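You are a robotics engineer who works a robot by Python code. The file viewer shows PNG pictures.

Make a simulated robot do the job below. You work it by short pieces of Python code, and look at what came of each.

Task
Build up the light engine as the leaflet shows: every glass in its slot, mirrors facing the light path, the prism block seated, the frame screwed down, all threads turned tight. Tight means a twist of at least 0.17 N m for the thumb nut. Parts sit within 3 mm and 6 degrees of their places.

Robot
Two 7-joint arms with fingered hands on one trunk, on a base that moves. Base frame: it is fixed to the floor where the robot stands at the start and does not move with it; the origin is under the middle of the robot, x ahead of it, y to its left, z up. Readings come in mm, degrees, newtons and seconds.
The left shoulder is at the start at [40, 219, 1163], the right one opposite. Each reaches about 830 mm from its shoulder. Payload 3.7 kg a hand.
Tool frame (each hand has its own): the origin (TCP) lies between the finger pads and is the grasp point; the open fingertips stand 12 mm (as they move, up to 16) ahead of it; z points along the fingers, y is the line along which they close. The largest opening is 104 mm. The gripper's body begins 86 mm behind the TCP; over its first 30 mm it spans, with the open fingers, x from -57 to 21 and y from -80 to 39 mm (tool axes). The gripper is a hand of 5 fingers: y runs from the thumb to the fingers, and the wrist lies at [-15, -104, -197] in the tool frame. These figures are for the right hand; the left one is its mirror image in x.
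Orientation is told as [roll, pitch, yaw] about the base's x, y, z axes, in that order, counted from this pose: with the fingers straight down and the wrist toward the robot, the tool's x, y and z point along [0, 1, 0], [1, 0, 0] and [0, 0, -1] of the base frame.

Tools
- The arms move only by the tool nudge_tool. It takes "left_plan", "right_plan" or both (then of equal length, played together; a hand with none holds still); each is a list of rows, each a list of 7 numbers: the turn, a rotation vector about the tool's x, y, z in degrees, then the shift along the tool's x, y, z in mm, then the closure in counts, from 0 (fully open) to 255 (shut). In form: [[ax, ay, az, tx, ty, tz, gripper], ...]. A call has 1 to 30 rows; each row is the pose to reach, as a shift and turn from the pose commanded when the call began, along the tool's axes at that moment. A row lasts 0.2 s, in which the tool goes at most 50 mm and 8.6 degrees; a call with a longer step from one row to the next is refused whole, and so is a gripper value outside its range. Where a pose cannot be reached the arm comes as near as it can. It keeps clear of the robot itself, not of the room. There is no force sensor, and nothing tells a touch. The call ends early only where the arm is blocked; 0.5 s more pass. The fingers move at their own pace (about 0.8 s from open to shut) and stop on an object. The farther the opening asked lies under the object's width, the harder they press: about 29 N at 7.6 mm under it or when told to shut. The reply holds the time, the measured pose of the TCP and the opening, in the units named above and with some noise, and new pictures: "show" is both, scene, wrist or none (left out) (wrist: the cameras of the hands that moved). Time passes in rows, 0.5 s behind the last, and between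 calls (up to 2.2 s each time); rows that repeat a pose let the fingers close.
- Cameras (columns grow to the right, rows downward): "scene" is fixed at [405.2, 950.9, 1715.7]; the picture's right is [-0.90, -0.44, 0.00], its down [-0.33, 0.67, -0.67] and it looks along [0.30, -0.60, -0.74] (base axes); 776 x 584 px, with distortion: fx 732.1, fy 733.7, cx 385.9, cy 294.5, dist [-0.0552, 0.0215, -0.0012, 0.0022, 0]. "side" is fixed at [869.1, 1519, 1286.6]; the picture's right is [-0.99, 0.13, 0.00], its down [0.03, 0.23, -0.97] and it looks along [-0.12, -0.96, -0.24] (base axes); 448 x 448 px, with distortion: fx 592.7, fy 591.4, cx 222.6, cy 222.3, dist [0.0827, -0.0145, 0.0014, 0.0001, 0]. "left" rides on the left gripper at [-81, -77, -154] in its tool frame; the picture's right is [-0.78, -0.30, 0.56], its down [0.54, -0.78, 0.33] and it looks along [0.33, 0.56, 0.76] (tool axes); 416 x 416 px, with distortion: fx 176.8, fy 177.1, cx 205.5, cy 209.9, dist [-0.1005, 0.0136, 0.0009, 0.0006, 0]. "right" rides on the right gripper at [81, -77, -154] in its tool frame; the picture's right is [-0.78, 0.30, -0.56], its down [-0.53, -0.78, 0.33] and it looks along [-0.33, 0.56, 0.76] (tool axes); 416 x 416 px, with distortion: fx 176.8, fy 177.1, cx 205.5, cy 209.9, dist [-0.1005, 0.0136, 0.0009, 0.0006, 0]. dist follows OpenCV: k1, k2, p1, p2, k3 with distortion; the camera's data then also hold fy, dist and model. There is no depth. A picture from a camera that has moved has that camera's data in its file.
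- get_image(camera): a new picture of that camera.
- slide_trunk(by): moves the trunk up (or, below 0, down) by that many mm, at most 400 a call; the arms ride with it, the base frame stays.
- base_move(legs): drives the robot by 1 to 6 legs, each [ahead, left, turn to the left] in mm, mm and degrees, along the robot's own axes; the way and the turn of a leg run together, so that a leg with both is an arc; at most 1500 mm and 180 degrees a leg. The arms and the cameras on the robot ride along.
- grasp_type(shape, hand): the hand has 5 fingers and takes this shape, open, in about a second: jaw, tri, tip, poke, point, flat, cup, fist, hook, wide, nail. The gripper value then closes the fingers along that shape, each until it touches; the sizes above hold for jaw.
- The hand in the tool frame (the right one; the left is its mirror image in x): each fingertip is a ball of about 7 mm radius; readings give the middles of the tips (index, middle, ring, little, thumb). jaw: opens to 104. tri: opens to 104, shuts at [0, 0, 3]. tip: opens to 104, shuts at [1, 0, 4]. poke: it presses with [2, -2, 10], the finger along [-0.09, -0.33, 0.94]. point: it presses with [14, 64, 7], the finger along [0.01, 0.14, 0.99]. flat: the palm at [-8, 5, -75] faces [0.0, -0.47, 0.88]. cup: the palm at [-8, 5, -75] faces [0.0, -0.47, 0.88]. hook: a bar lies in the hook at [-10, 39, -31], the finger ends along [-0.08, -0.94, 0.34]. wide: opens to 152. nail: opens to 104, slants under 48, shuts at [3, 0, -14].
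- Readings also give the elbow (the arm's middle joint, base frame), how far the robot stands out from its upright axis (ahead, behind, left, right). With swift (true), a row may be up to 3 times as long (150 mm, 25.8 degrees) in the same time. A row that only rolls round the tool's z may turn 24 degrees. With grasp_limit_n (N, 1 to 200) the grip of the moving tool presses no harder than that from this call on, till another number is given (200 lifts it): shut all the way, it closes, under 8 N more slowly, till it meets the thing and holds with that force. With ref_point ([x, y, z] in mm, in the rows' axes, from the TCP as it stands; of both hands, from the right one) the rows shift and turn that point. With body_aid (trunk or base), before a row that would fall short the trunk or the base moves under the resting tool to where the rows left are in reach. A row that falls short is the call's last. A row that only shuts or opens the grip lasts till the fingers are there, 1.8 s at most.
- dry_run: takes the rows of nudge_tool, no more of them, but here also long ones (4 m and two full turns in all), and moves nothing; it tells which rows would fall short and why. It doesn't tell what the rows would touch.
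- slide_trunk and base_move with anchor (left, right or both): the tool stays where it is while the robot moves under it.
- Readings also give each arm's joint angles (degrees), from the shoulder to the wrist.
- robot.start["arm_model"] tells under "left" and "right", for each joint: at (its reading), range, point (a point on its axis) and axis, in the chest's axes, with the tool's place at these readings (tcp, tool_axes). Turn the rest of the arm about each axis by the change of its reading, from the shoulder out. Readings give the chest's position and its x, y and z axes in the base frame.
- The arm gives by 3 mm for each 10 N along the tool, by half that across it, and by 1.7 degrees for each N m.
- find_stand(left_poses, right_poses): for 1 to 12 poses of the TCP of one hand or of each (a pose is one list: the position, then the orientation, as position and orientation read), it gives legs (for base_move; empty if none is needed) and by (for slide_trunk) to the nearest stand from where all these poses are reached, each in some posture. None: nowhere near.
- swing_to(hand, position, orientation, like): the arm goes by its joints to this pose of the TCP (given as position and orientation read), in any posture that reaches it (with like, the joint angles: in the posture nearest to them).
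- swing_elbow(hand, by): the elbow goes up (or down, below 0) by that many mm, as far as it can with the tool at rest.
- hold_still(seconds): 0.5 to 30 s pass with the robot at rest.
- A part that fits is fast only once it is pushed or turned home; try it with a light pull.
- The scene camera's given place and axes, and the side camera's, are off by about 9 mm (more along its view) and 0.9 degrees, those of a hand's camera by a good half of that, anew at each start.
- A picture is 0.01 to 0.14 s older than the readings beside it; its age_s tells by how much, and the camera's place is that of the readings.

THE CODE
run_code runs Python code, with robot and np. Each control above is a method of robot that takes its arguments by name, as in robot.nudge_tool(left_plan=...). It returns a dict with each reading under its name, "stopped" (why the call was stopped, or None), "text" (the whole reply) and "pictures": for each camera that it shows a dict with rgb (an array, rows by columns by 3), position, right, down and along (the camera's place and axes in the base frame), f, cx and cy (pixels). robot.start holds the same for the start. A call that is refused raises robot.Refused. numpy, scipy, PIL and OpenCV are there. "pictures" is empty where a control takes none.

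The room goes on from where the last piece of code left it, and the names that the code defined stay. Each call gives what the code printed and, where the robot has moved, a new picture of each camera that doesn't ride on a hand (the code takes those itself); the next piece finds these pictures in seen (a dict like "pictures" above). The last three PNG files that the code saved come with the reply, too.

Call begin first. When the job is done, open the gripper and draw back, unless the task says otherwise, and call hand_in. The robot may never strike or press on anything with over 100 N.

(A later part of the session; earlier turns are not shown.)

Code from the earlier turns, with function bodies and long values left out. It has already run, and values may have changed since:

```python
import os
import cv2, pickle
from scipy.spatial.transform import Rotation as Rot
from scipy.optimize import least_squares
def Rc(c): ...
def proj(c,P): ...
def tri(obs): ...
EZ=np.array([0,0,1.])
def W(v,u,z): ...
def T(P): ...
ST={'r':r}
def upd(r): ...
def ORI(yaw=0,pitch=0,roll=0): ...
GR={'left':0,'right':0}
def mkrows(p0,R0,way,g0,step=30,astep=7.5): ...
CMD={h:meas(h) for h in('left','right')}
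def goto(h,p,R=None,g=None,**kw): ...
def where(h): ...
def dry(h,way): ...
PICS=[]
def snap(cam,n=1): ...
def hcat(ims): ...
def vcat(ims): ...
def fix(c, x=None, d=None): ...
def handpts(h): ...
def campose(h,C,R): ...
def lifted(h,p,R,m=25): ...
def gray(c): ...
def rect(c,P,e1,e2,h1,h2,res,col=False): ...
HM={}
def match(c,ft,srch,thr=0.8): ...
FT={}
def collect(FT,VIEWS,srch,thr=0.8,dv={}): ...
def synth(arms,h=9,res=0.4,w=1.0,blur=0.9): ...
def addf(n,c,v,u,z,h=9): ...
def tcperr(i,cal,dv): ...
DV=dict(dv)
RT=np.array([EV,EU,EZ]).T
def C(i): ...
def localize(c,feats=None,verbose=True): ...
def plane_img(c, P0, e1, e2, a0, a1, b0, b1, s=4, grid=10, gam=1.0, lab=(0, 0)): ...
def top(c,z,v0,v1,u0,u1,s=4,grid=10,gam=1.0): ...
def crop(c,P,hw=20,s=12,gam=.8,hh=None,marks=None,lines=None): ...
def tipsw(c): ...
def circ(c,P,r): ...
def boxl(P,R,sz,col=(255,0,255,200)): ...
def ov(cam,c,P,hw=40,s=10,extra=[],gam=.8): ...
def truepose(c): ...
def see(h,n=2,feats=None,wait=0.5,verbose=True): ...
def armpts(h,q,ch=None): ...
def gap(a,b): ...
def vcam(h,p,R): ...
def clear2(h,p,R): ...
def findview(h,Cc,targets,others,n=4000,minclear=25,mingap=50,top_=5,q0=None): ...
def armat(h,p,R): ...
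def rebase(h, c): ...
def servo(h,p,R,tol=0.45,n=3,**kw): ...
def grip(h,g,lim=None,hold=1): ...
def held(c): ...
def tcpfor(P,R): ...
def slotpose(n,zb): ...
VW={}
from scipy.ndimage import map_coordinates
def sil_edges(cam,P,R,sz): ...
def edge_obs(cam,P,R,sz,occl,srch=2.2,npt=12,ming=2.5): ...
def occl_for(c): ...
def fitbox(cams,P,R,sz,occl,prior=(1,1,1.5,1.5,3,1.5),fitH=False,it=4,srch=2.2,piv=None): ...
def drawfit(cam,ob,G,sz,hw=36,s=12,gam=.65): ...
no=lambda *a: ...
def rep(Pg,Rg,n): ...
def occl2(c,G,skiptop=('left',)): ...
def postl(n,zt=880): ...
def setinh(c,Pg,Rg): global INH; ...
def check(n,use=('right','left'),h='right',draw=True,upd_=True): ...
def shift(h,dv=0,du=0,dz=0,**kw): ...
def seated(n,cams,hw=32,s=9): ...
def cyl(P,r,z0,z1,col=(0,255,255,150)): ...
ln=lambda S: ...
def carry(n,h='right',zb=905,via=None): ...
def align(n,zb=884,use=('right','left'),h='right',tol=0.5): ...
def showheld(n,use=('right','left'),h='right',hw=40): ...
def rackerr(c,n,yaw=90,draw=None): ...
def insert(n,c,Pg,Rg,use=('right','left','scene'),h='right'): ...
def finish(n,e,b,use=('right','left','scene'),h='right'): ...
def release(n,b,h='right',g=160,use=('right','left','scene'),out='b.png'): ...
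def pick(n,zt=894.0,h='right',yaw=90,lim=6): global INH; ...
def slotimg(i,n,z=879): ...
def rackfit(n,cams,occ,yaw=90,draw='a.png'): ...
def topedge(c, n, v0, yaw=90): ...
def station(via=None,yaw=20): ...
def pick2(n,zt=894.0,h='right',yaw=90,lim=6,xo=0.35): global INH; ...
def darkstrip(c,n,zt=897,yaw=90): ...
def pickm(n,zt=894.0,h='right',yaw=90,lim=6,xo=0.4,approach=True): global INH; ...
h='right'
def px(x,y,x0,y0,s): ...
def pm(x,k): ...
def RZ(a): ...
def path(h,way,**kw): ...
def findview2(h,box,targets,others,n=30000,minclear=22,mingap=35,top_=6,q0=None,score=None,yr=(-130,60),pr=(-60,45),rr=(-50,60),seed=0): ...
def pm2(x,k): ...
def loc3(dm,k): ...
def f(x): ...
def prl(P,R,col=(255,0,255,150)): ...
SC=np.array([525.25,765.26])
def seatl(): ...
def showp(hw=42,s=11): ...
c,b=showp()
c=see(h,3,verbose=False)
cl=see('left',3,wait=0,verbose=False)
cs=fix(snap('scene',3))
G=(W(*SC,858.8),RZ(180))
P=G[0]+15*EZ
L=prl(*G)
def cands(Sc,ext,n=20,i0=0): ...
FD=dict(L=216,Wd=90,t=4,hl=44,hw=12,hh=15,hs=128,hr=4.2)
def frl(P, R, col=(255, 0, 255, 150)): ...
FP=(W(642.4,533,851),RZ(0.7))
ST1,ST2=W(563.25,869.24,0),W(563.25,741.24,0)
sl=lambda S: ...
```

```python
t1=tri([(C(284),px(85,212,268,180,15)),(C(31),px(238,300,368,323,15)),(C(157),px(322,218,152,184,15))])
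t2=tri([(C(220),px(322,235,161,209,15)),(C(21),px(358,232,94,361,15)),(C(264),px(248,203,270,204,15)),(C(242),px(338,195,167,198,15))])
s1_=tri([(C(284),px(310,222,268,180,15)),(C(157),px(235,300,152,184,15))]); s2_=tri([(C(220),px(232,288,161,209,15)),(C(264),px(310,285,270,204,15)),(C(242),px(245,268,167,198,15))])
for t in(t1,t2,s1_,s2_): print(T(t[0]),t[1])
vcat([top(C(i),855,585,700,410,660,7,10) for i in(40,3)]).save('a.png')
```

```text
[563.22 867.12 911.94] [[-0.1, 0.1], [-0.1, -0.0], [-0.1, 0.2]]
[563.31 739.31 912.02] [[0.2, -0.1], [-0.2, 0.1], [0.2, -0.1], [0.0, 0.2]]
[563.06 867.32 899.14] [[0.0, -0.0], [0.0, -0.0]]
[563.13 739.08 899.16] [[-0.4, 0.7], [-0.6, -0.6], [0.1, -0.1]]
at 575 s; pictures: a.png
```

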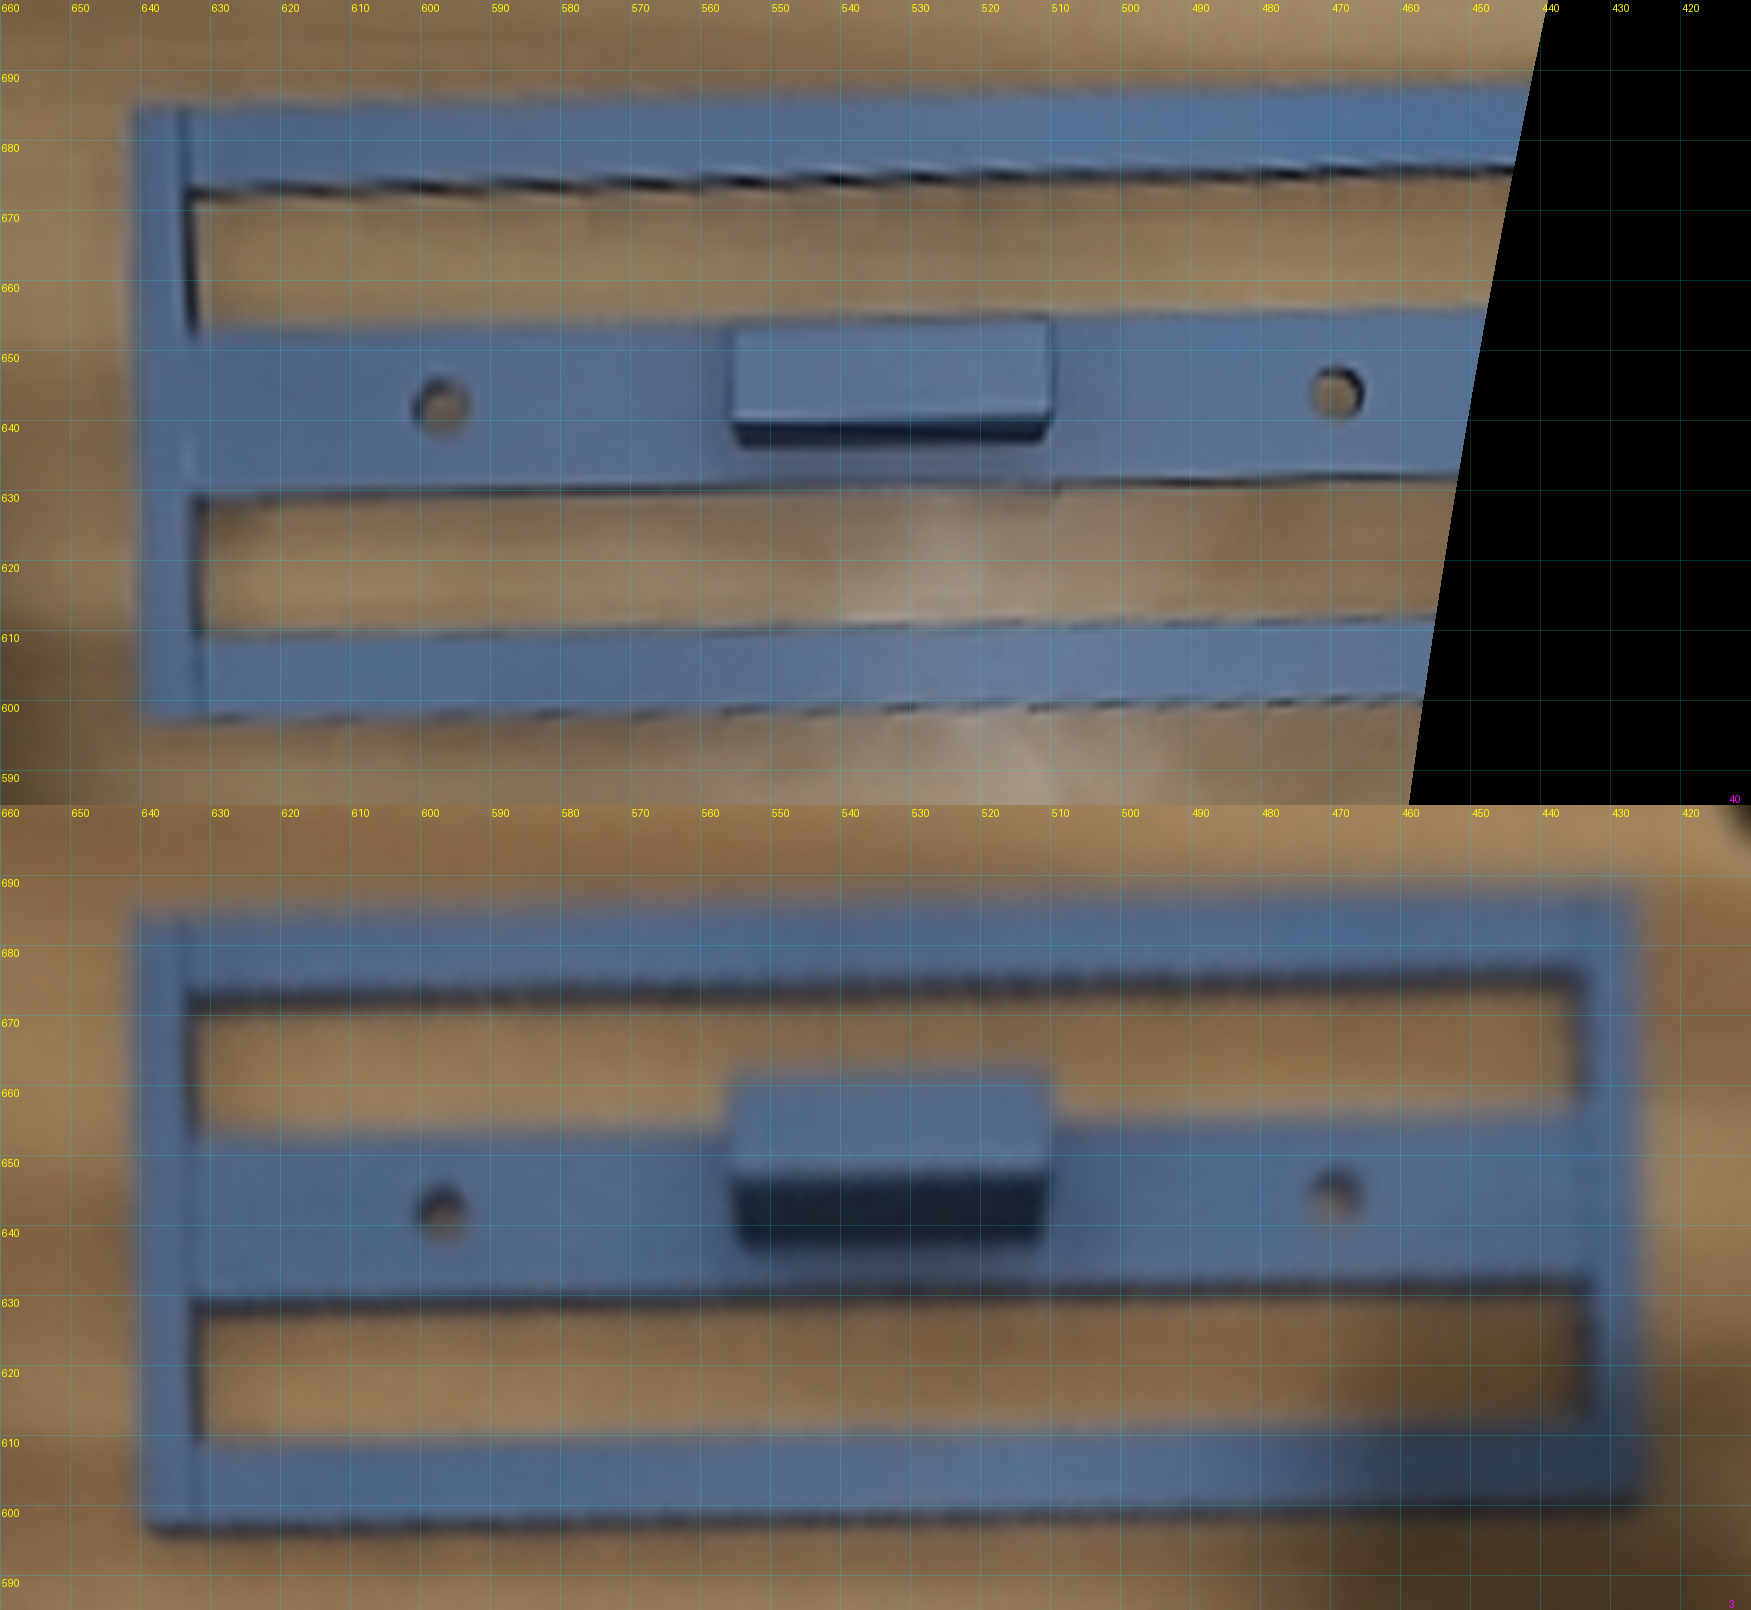

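```python
ST1,ST2=np.array([563.25,867.2]),np.array([563.25,739.25])
FD=dict(L=216,Wd=88,t=4,hl=43,hw=13,hh=16,hs=128,hr=4.0); FP=(W(642.75,533.1,851),RZ(0.85))
def swept(h,way,others=[]):
    p0,R0=CMD[h]; rows=mkrows(p0,R0,[(w[0],w[1],None) for w in way],0,15,5); c_,r_=handpts(h)
    return round(min(clear2(h,p,R) for p,R,_ in rows),1), round(min([gap((p+c_@R.T,r_),o) for p,R,_ in rows for o in others]+[999]),1)
def arm(h): return armpts(h,ST['r'][h+'_joint angles'])
pv,Rv,qv=VW[(560,1060,980)][1]
way=[(W(625,960,990),ORI(-70,-12,40)),(W(620,1085,990),Rv),(W(660,1085,830),Rv),(pv,Rv)]
sw=swept('left',way,[arm('right')]); print(sw,dry('left',way)); assert min(sw)>15
path('left',way,step=30); where('left')
way=[(W(540,700,985),ORI(60)),(W(642.75,533.1,985),ORI(0.85))]
sw=swept(h,way,[arm('left')]); print(sw); assert min(sw)>15
path(h,way,step=30)
upd(robot.grasp_type(shape='tri',hand=h)); GR[h]=0; grip(h,180,20,2); print(ST['r'][h+'_fingertips'])
goto(h,W(642.75,533.1,895),step=20); c=see(h,3); where(h)
cs=fix(snap('scene',3))
hcat([ov(c,c,FP[0]+15*EZ,100,4.8,frl(*FP)),ov(cs,c,FP[0]+20*EZ,80,6,frl(*FP))]).save('a.png')
```

```text
(np.float64(1.1), np.float64(45.8)) every row is in reach
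left fingertips at the last pose, as now bent (base frame): [[1002.0, 674.0, 816.0], [1010.0, 705.0, 866.0], [1027.0, 710.0, 874.0], [1038.0, 713.0, 879.0], [995.0, 726.0, 816.0]]
Traceback (most recent call last):
  File "code117", line 9, in <module>
    sw=swept('left',way,[arm('right')]); print(sw,dry('left',way)); assert min(sw)>15
                                                                           ^^^^^^^^^^
AssertionError
at 575 s; pictures: scene, side
```

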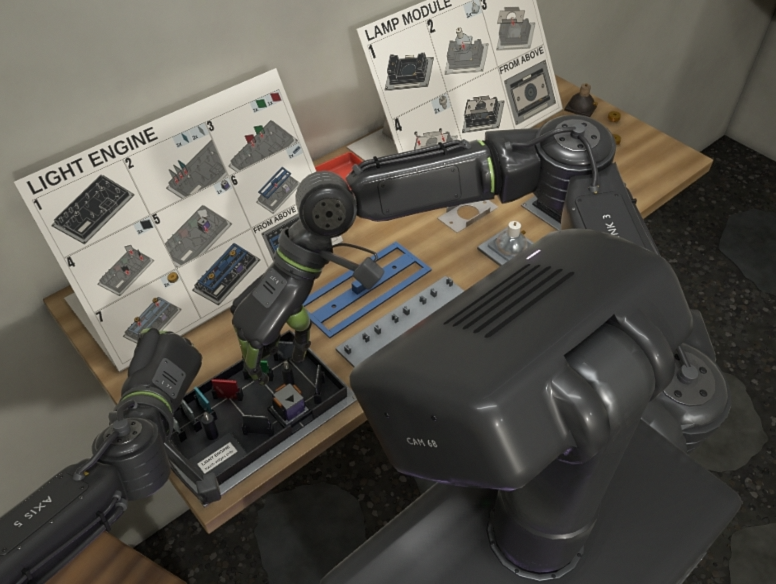

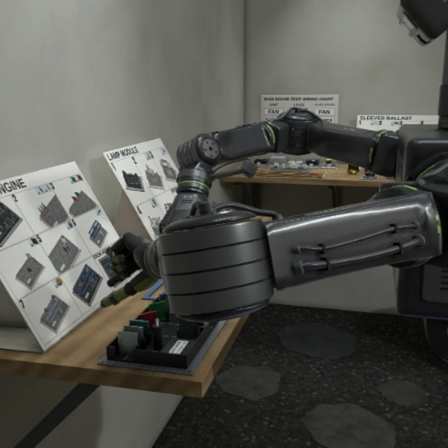

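```python
def clear2(h,p,R):
    c,r=handpts(h); X=T(p+c@R.T)
    d=np.stack([455-X[:,0],X[:,1]-945,X[:,2]-915],1)
    dz=np.where(d.max(1)>0,np.linalg.norm(np.maximum(d,0),axis=1),d.max(1))-r
    dl=(-0.87*(X[:,0]-822.5)+0.5*(X[:,2]-989))-r
    return min(dz.min(),dl.min())
way=[(W(625,960,990),ORI(-70,-12,40)),(W(620,1085,990),Rv),(W(660,1085,830),Rv),(pv,Rv)]
sw=swept('left',way,[arm('right')]); print(sw); assert min(sw)>15
path('left',way,step=30); where('left')
way=[(W(540,700,985),ORI(60)),(W(642.75,533.1,985),ORI(0.85))]
sw=swept(h,way,[arm('left')]); print(sw); assert min(sw)>15
path(h,way,step=30)
upd(robot.grasp_type(shape='tri',hand=h)); GR[h]=0; grip(h,180,20,2); print(ST['r'][h+'_fingertips'])
goto(h,W(642.75,533.1,895),step=20); c=see(h,3); where(h)
cs=fix(snap('scene',3))
hcat([ov(c,c,FP[0]+15*EZ,100,4.8,frl(*FP)),ov(cs,c,FP[0]+20*EZ,80,6,frl(*FP))]).save('a.png')
```

```text
(np.float64(27.4), np.float64(45.8))
left T [ 657.95 1025.54  821.1 ] ori [ -4.    -0.1  -59.85] open 35.7 err [-2.29 -3.06 -0.24] [ 0.02  0.27 -0.16] q [89.2, 41.6, -115.8, 69.1, 135.9, -41.0, -56.6] elb [ 379. 1227. 1136.]
(np.float64(39.0), np.float64(211.2))
grip 180 29.4 [7.2, 21.6, 4.5] [0.5, -22.8, 2.1]
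[[7.2, 21.6, 4.5], [-9.2, 23.5, 3.7], [-25.6, -6.9, -54.9], [-37.3, -8.4, -61.0], [0.5, -22.8, 2.1]]
pic 304 right true [642.66 532.86 892.89] minus cmd [-0.09 -0.24 -2.11] [ 0.21  0.35 -0.34] open 29.8
right T [641.32 533.99 892.1 ] ori [0.1  0.2  0.65] open 29.8 err [-1.43  0.89 -2.9 ] [ 0.1  0.2 -0.2] q [102.8, 56.3, -118.5, 102.8, 59.2, -48.2, 62.1] elb [ 326.  336. 1184.]
at 588 s; pictures: scene, side, a.png
```

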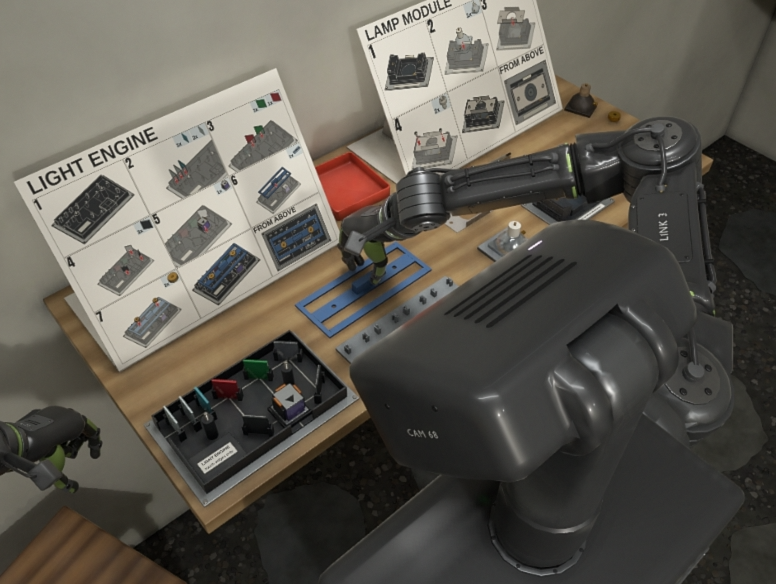

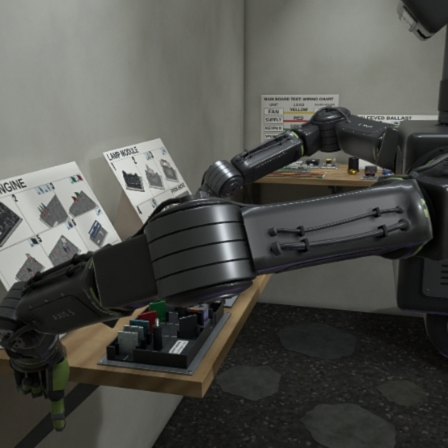

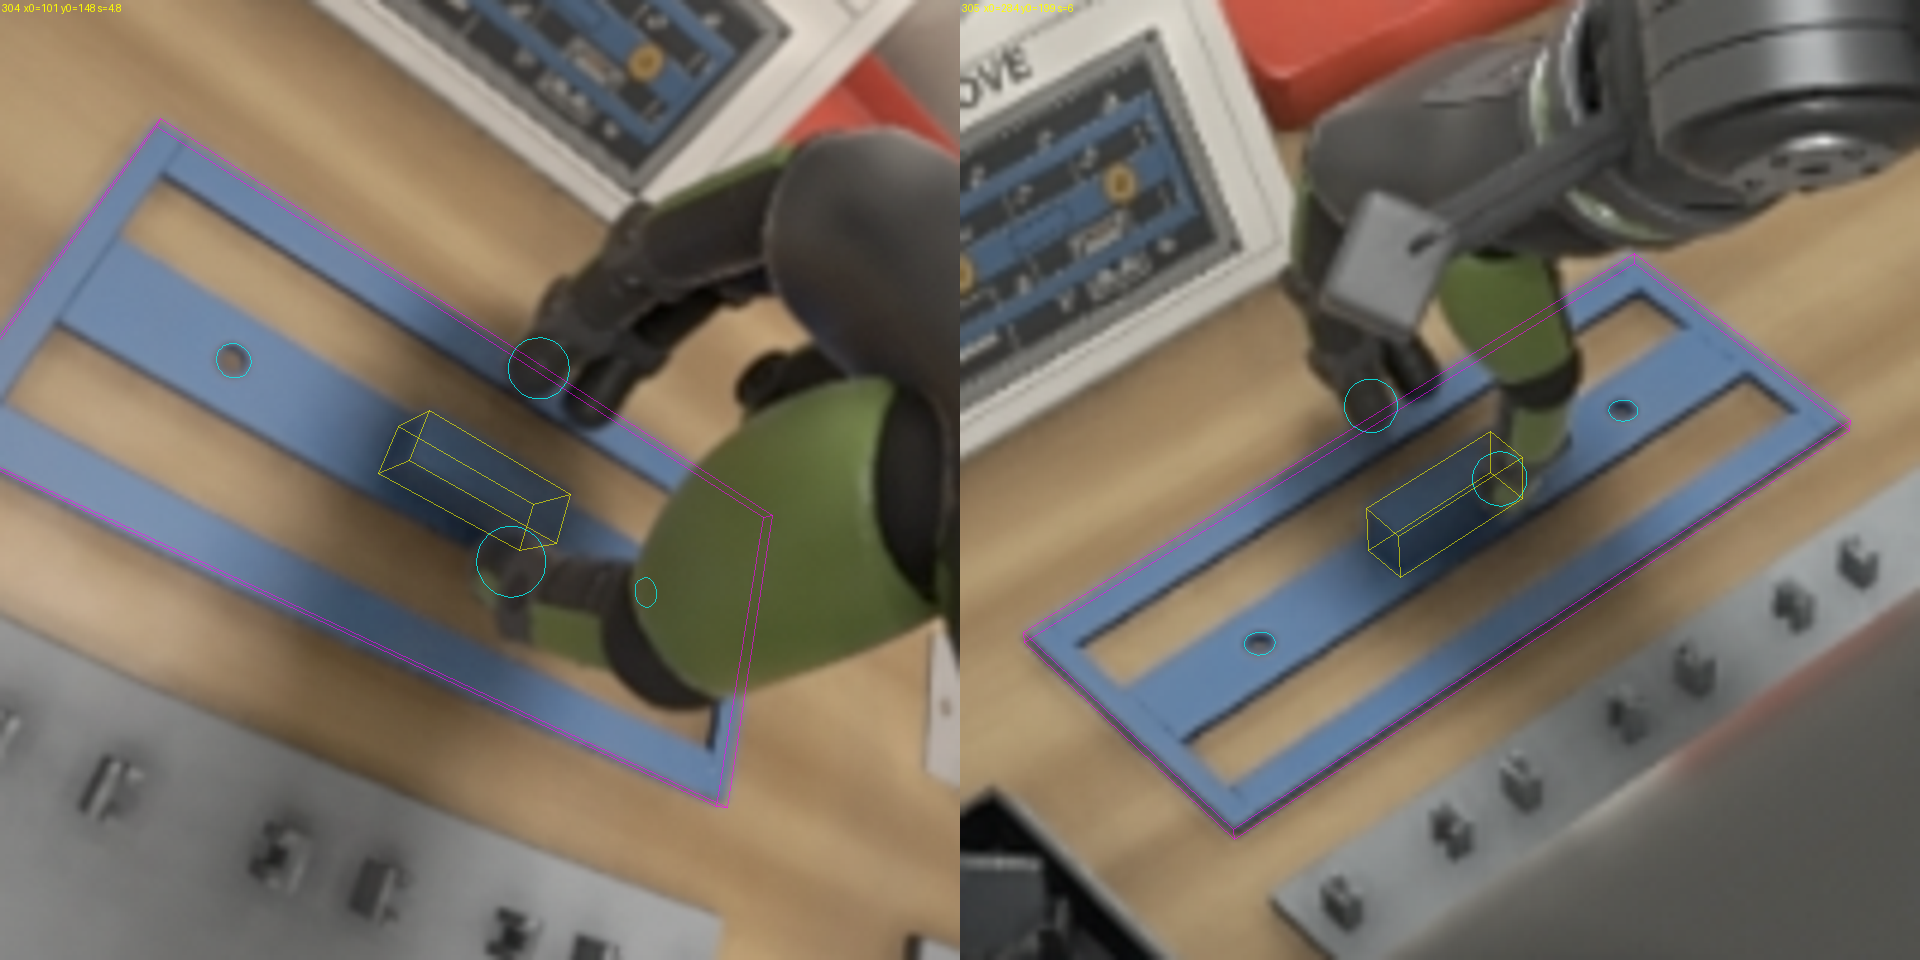

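```python
rebase(h,c); goto(h,W(642.75,533.3,867.5),ORI(0.85),step=5)
c=see(h,3); rebase(h,c)
FFT={k:FT.pop(k) for k in['fh1','fh2','fc1','fc2','fc3','fc4']}
grip(h,255,20,2); print(ST['r'][h+'_fingertips'])
c0=see(h,3); setinh(c0,*FP)
shift(h,0,0,10,step=2.5)
c=see(h,3); cs=fix(snap('scene',3)); G=held(c); print(ST['r'][h+'_fingertips'])
hcat([ov(c,c,G[0]+15*EZ,120,4,frl(*G)),ov(cs,c,G[0]+10*EZ,80,6,frl(*G))]).save('a.png')
```

```text
pic 306 right true [642.31 533.45 868.12] minus cmd [-0.44  0.15  0.62] [-0.13  0.04  0.14] open 29.8
grip 255 6.7 [9.7, 7.9, 4.3] [0.1, -13.7, 3.3]
[[9.7, 7.9, 4.3], [-8.8, 9.7, 4.4], [-25.2, -7.0, -59.2], [-36.1, -7.5, -65.0], [0.1, -13.7, 3.3]]
pic 307 right true [641.99 533.06 868.37] minus cmd [-0.33 -0.39  0.26] [ 0.01 -0.06 -0.  ] open 5.9
INH [ 0.06  0.76 17.37] [-127.05 -127.36    0.11]
pic 308 right true [642.01 533.21 879.05] minus cmd [-0.3  -0.24  0.94] [-0.02  0.09 -0.01] open 6.9
[[7.2, 9.1, 4.7], [-7.8, 8.5, 2.8], [-24.7, -5.8, -64.8], [-37.0, -4.9, -70.5], [0.1, -13.7, 3.3]]
at 594 s; pictures: scene, side, a.png
```

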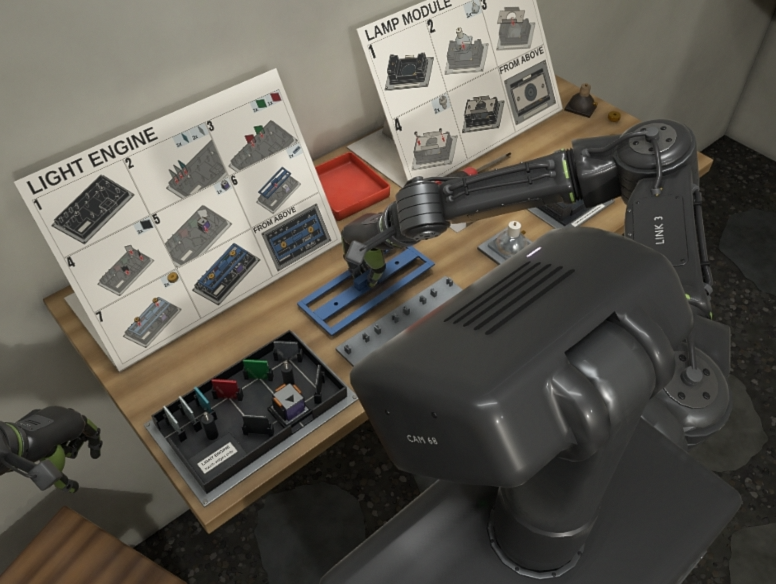

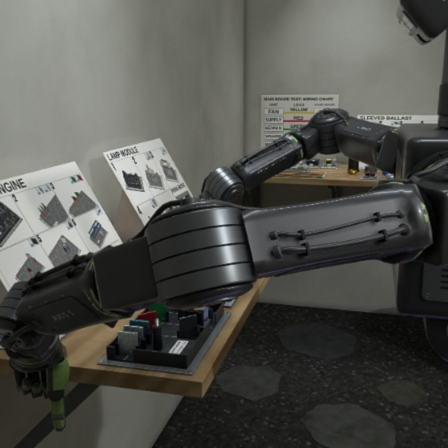

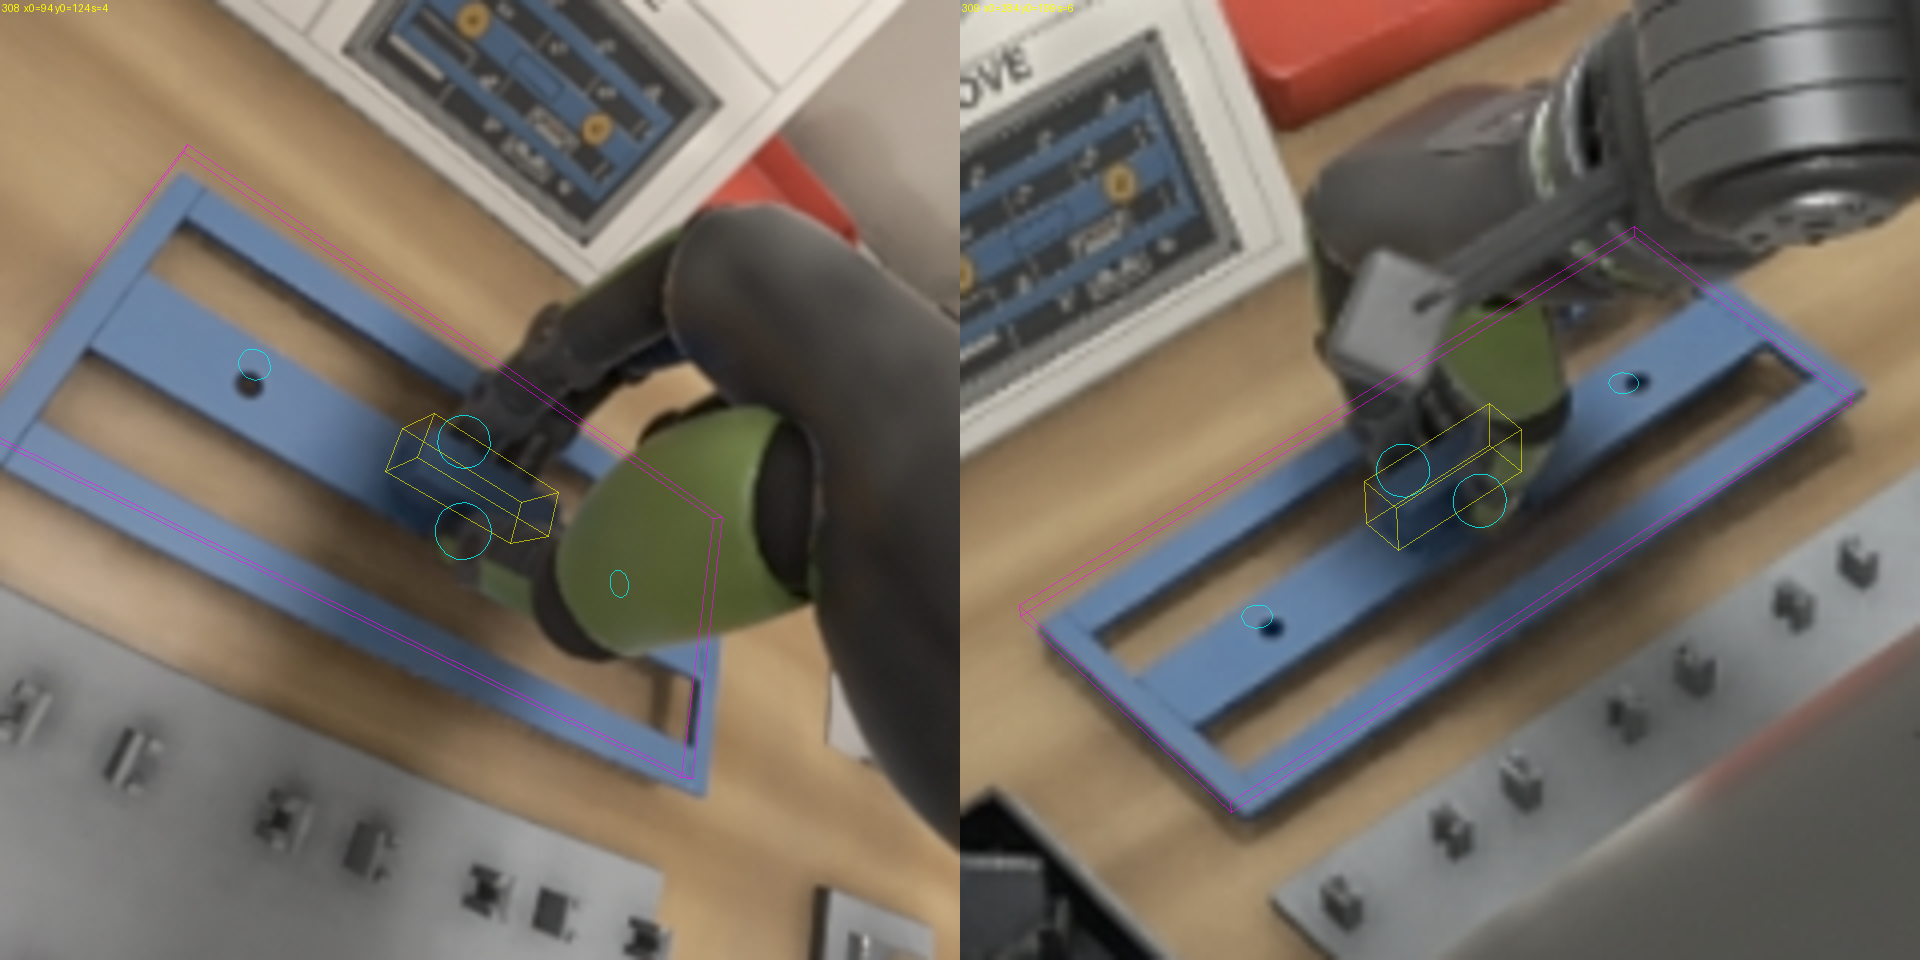

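```python
def blue(cam):
    a=cam['rgb'].astype(float); return a[...,2]-a[...,0]
FE=dict(xo=44,xi=32,xc=12,yo=108,yi=100,hr=4.0,ze=1.0)
def fpts(d):
    # points on the outline of the top face and outward normals (local)
    P=[];N=[]
    for sx in(-1,1):
        for y in np.linspace(-92,92,24):
            P+=[(sx*d['xo'],y,4),(sx*d['xi'],y,4),(sx*d['xc'],y,4)]; N+=[(sx,0,0),(-sx,0,0),(sx,0,0)]
    for sy in(-1,1):
        for x in np.linspace(-38,38,12): P.append((x,sy*d['yo'],4+d['ze'])); N.append((0,sy,0))
        for x in(-27,-22,-17,17,22,27): P.append((x,sy*d['yi'],4+d['ze'])); N.append((0,-sy,0))
        for a in np.linspace(0,2*np.pi,12,endpoint=False): P.append((d['hr']*np.cos(a),sy*64+d['hr']*np.sin(a),4)); N.append((-np.cos(a),-np.sin(a),0))
    return np.array(P,float),np.array(N,float)
def fobs(cam,P,R,srch):
    L,N=fpts(FE); X=P+L@R.T; p=proj(cam,X); tg=proj(cam,X+np.cross([0,0,1],N)@R.T)-p; tg/=np.linalg.norm(tg,axis=1)[:,None]
    n=np.c_[-tg[:,1],tg[:,0]]; n*=np.sign(np.sum(n*(proj(cam,X+N@R.T)-p),1))[:,None]
    B=cv2.GaussianBlur(blue(cam),(0,0),.5); Y=cv2.GaussianBlur(cam['rgb'][...,2].astype(float),(0,0),.3); ts=np.arange(-srch,srch+.01,.1); out=[]; H,Wd=B.shape
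    for k in range(len(L)):
        if not(4<p[k,0]<Wd-5 and 4<p[k,1]<H-5): continue
        q=p[k]+ts[:,None]*n[k]; b=map_coordinates(B,[q[:,1],q[:,0]],order=1); y=map_coordinates(Y,[q[:,1],q[:,0]],order=3,prefilter=False)
        g=-np.gradient(y,.1)*(b>-15); j=g.argmax()
        qi=q[j]-1.5*n[k]
        if j in(0,len(ts)-1) or g[j]<6 or map_coordinates(B,[[qi[1]],[qi[0]]],order=1)[0]<18: continue
        out.append((k,q[j],n[k],min(1,g[j]/15)))
    return out
def fitframe(cams,P,R,srchs=(5,3,2,1.5),verbose=True):
    x=np.zeros(6); L,N=fpts(FE); mdl=lambda x:(P+R@x[:3],R@Rot.from_rotvec(np.radians(x[3:])).as_matrix())
    for sr in srchs:
        ob=[(cam,fobs(cam,*mdl(x),sr)) for cam in cams]
        def f(x):
            Pn,Rn=mdl(x); return np.concatenate([np.array([q[3] for q in o])*np.sum((proj(cam,Pn+L[[q[0] for q in o]]@Rn.T)-[q[1] for q in o])*[q[2] for q in o],1)/.3 for cam,o in ob if o]+[x/5])
        s=least_squares(f,x,loss='cauchy',f_scale=1.5 if sr<3 else 4); x=s.x
    G=mdl(x)
    if verbose: print('frame',T(G[0]),'rot',np.degrees(Rot.from_matrix(RT.T@G[1]).as_rotvec()),'holes',T(G[0]+G[1]@[0,64,0]),T(G[0]+G[1]@[0,-64,0]),'n',[len(o) for _,o in ob],'res',(np.median(np.abs(s.fun))*.3).round(2))
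    return G,ob
Gr,ob=fitframe([C(304),C(305)],*FP); Gr2,ob=fitframe([C(304)],*FP);  Gr3,ob=fitframe([C(40),C(3)],*FP)
G=held(c); G1,ob=fitframe([c,cs],G[0]+W(-4,-2,-1),G[1]); G2,_=fitframe([c],*G1); G3,_=fitframe([C(307)],FP[0]+W(-3,-1,0),FP[1])
hcat([ov(c,c,G[0]+15*EZ,120,4,frl(*G1)),ov(cs,c,G[0]+10*EZ,80,6,frl(*G1))]).save('a.png')
```

```text
frame [643.16 533.27 850.96] rot [0.17 0.08 1.1 ] holes [641.93 597.26 851.15] [644.38 469.28 850.78] n [132, 170] res 0.17
frame [643.6  532.95 849.36] rot [-0.15 -1.    0.83] holes [642.68 596.94 849.18] [644.53 468.96 849.53] n [133] res 0.17
frame [643.1  533.02 850.83] rot [-0.05  0.29  0.93] holes [642.06 597.01 850.77] [644.14 469.02 850.88] n [163, 192] res 0.19
frame [638.56 531.45 861.19] rot [-2.21  1.34  0.64] holes [637.82 595.4  858.73] [639.31 467.51 863.65] n [127, 154] res 0.2
frame [638.53 531.12 860.83] rot [-2.    1.29  0.65] holes [637.77 595.08 858.6 ] [639.29 467.16 863.05] n [129] res 0.19
frame [639.14 532.29 849.45] rot [-0.21 -0.89  4.78] holes [633.8  596.06 849.17] [644.48 468.51 849.73] n [129] res 0.2
at 594 s; pictures: a.png
```

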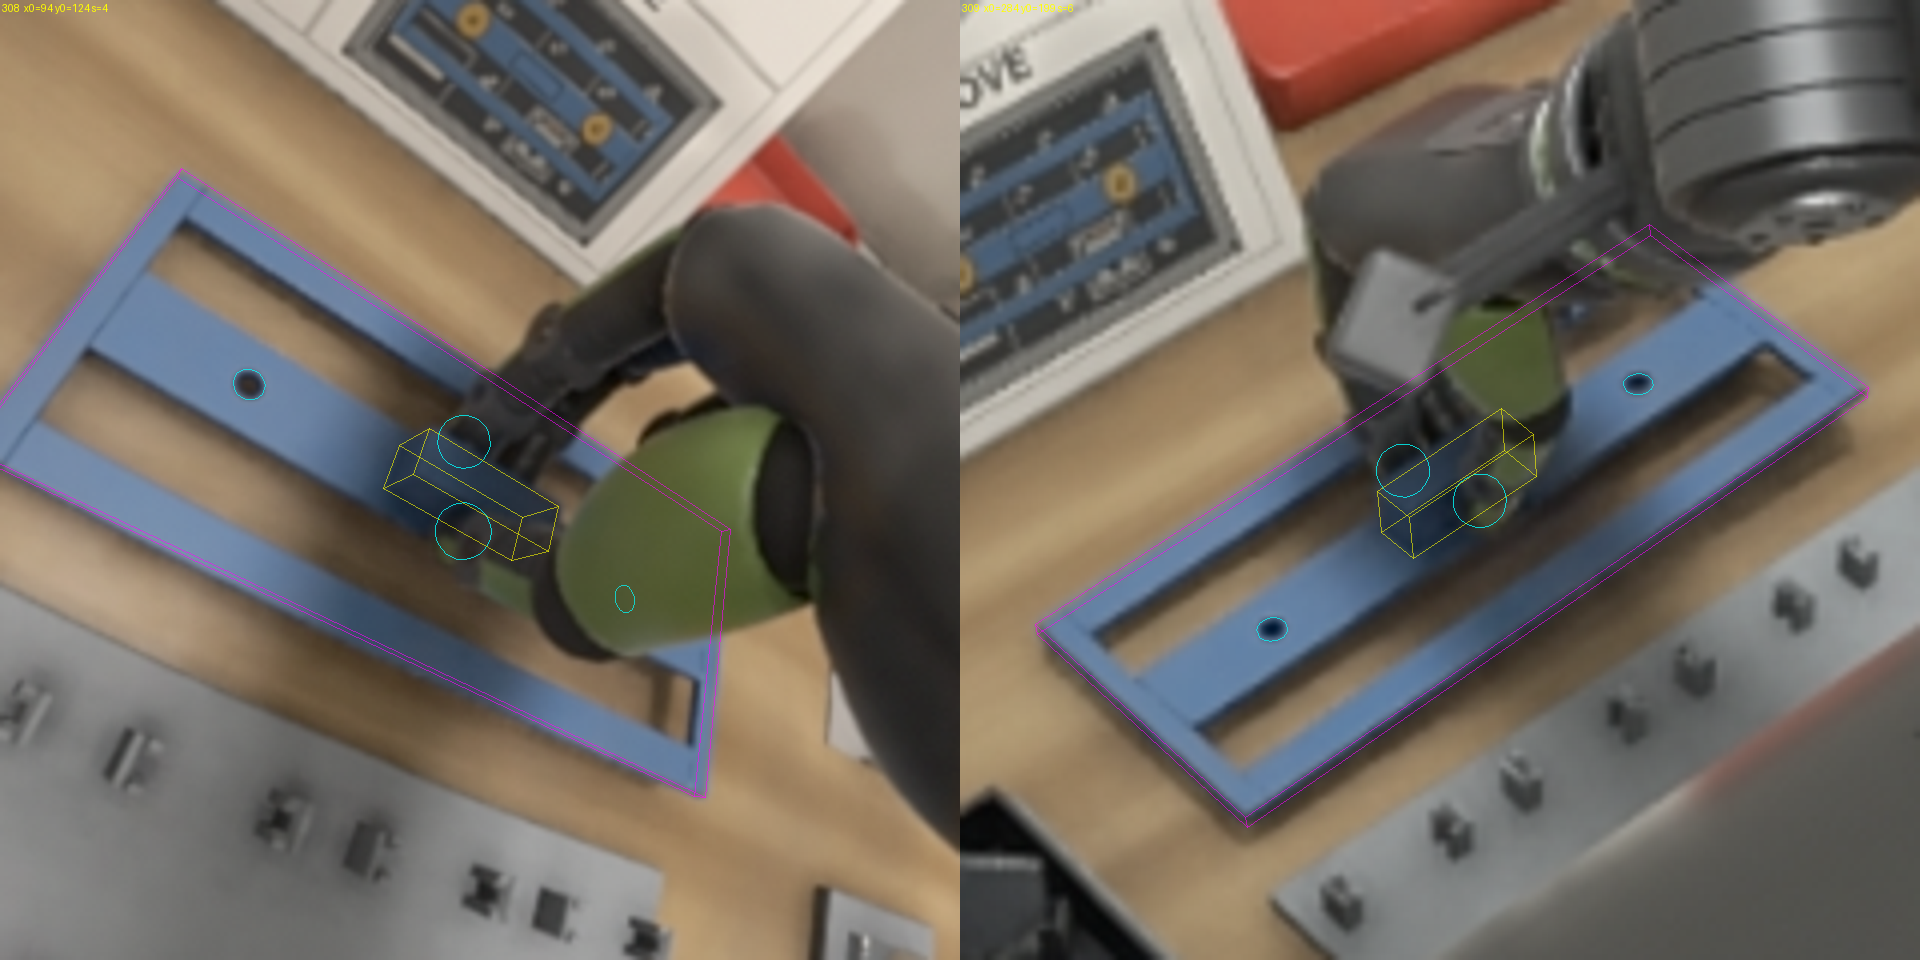

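```python
setinh(c,*G1); rebase(h,c)
FC=(ST1+ST2)/2
def showf(out='a.png',useleft=True):
    c=see(h,3,verbose=False); cs=fix(snap('scene',3)); cl=see('left',3,wait=0,verbose=False); G=held(c)
    print('exp',T(G[0]),np.degrees(Rot.from_matrix(RT.T@G[1]).as_rotvec()),ST['r'][h+'_opening'],c['tips'][0],c['tips'][1],c['tips'][4])
    G,ob=fitframe([c,cs,cl] if useleft else [c,cs],*G,srchs=(3,2,1.5)); setinh(c,*G)
    L=frl(*G)+[l for S in(ST1,ST2) for l in cyl(W(*S,0),3,899,912,(255,255,255,120))]
    vcat([hcat([crop(c,G[0]+G[1]@[0,64,0],30,10,.7,lines=L),crop(cs,G[0],64,10,.7,30,lines=L)]),crop(cl,G[0]+G[1]@[0,50,0],94,10,.7,45,lines=L)]).save(out)
    return c,G
path(h,[tcpfor(W(640,533,945),RZ(0.5))],step=12)
path(h,[tcpfor(W(*FC,945),RZ(0))],step=18)
goto(h,*tcpfor(W(*FC,930),RZ(0)),step=6)
c,G=showf(); where(h)
```

```text
INH [-1.65 -3.44 17.88] [126.46 127.23   3.64]
exp [564.04 802.09 930.47] [-0.11 -0.27  0.15] 4.9 [9.4, 8.6, 4.6] [-7.3, 9.4, 4.0] [1.0, -13.9, 3.4]
frame [564.03 804.47 929.6 ] rot [ 1.51 -0.6   2.1 ] holes [561.67 868.41 931.27] [566.38 740.54 927.93] n [113, 136, 28] res 0.26
INH [ 0.7  -3.45 18.83] [-128.76 -125.24   -1.49]
right T [565.49 804.68 947.3 ] ori [ 1.9  -1.6   0.45] open 4.9 err [-0.81  0.43 -0.7 ] [-0.15 -0.36  0.12] q [106.5, 19.8, -109.2, 112.5, 59.1, -73.5, 101.7] elb [ 427.  501. 1232.]
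at 602 s; pictures: scene, side, a.png
```

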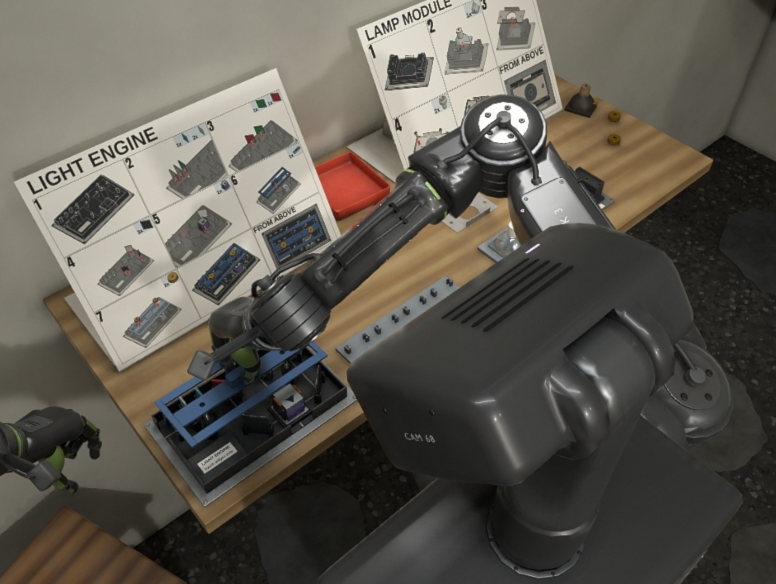

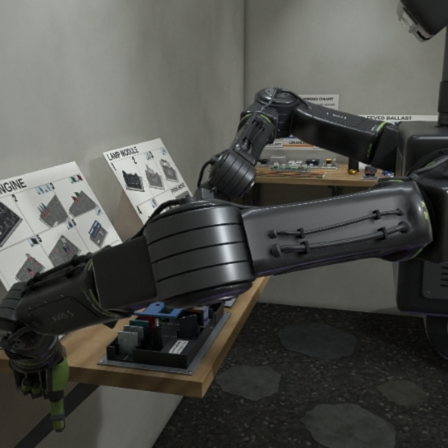

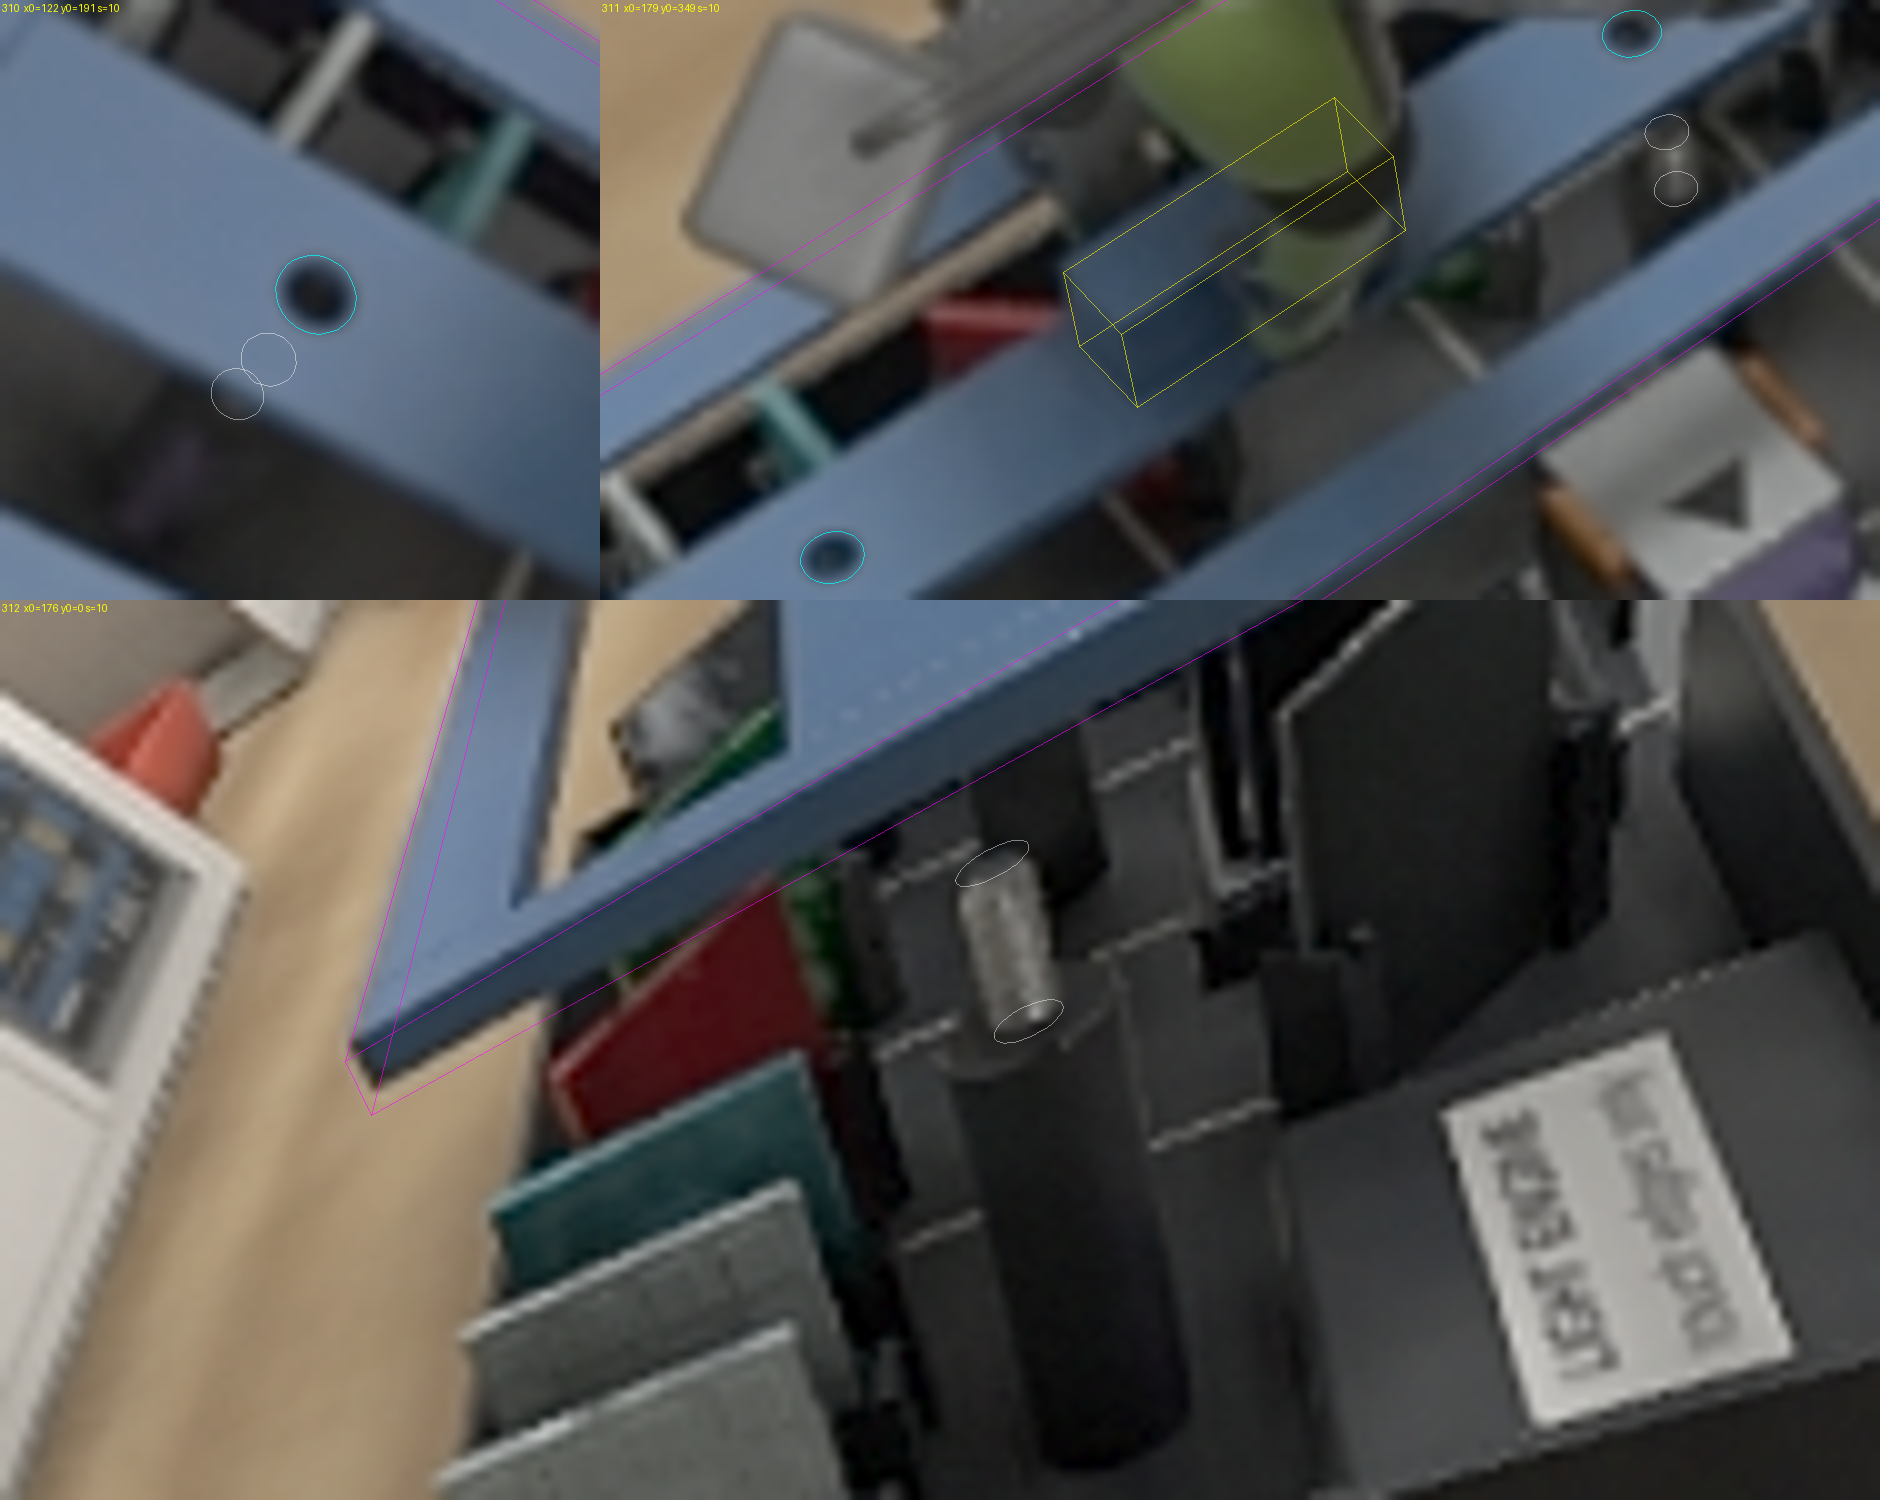

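```python
rebase(h,c); goto(h,*tcpfor(W(*FC,925),RZ(0)),step=3)
for k in range(5):
    c,G=showf()
```

```text
exp [562.73 803.55 924.44] [ 0.05 -0.02 -0.24] 4.9 [9.4, 8.6, 4.6] [-7.3, 9.4, 4.0] [1.0, -13.9, 3.4]
frame [562.6  803.4  924.43] rot [ 0.06  0.17 -0.35] holes [562.99 867.4  924.5 ] [562.21 739.4  924.36] n [119, 134, 42] res 0.21
INH [ 0.54 -3.58 18.84] [-128.54 -125.27   -1.69]
exp [562.65 803.43 924.51] [ 0.07  0.15 -0.33] 4.9 [9.4, 8.6, 4.6] [-7.3, 9.4, 4.0] [1.0, -13.9, 3.4]
frame [562.63 803.47 924.59] rot [ 0.05  0.17 -0.33] holes [562.99 867.47 924.64] [562.27 739.47 924.54] n [117, 135, 42] res 0.21
INH [ 0.58 -3.6  18.76] [-128.55 -125.26   -1.74]
exp [562.63 803.47 924.6 ] [ 0.04  0.17 -0.33] 4.9 [9.4, 8.6, 4.6] [-7.3, 9.4, 4.0] [1.0, -13.9, 3.4]
frame [562.65 803.46 924.56] rot [ 0.05  0.13 -0.32] holes [563.   867.46 924.62] [562.29 739.46 924.51] n [114, 137, 42] res 0.21
INH [ 0.57 -3.58 18.79] [-128.58 -125.27   -1.68]
exp [562.65 803.45 924.5 ] [ 0.05  0.12 -0.32] 4.9 [9.4, 8.6, 4.6] [-7.3, 9.4, 4.0] [1.0, -13.9, 3.4]
frame [562.63 803.43 924.52] rot [ 0.07  0.16 -0.33] holes [562.99 867.43 924.6 ] [562.26 739.43 924.45] n [115, 135, 42] res 0.21
INH [ 0.55 -3.6  18.76] [-128.54 -125.25   -1.7 ]
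exp [562.63 803.44 924.53] [ 0.07  0.16 -0.32] 4.9 [9.4, 8.6, 4.6] [-7.3, 9.4, 4.0] [1.0, -13.9, 3.4]
frame [562.57 803.43 924.65] rot [ 0.01  0.19 -0.36] holes [562.97 867.43 924.66] [562.17 739.43 924.63] n [120, 136, 44] res 0.21
INH [ 0.55 -3.66 18.64] [-128.52 -125.3    -1.8 ]
at 605 s; pictures: scene, side, a.png
```

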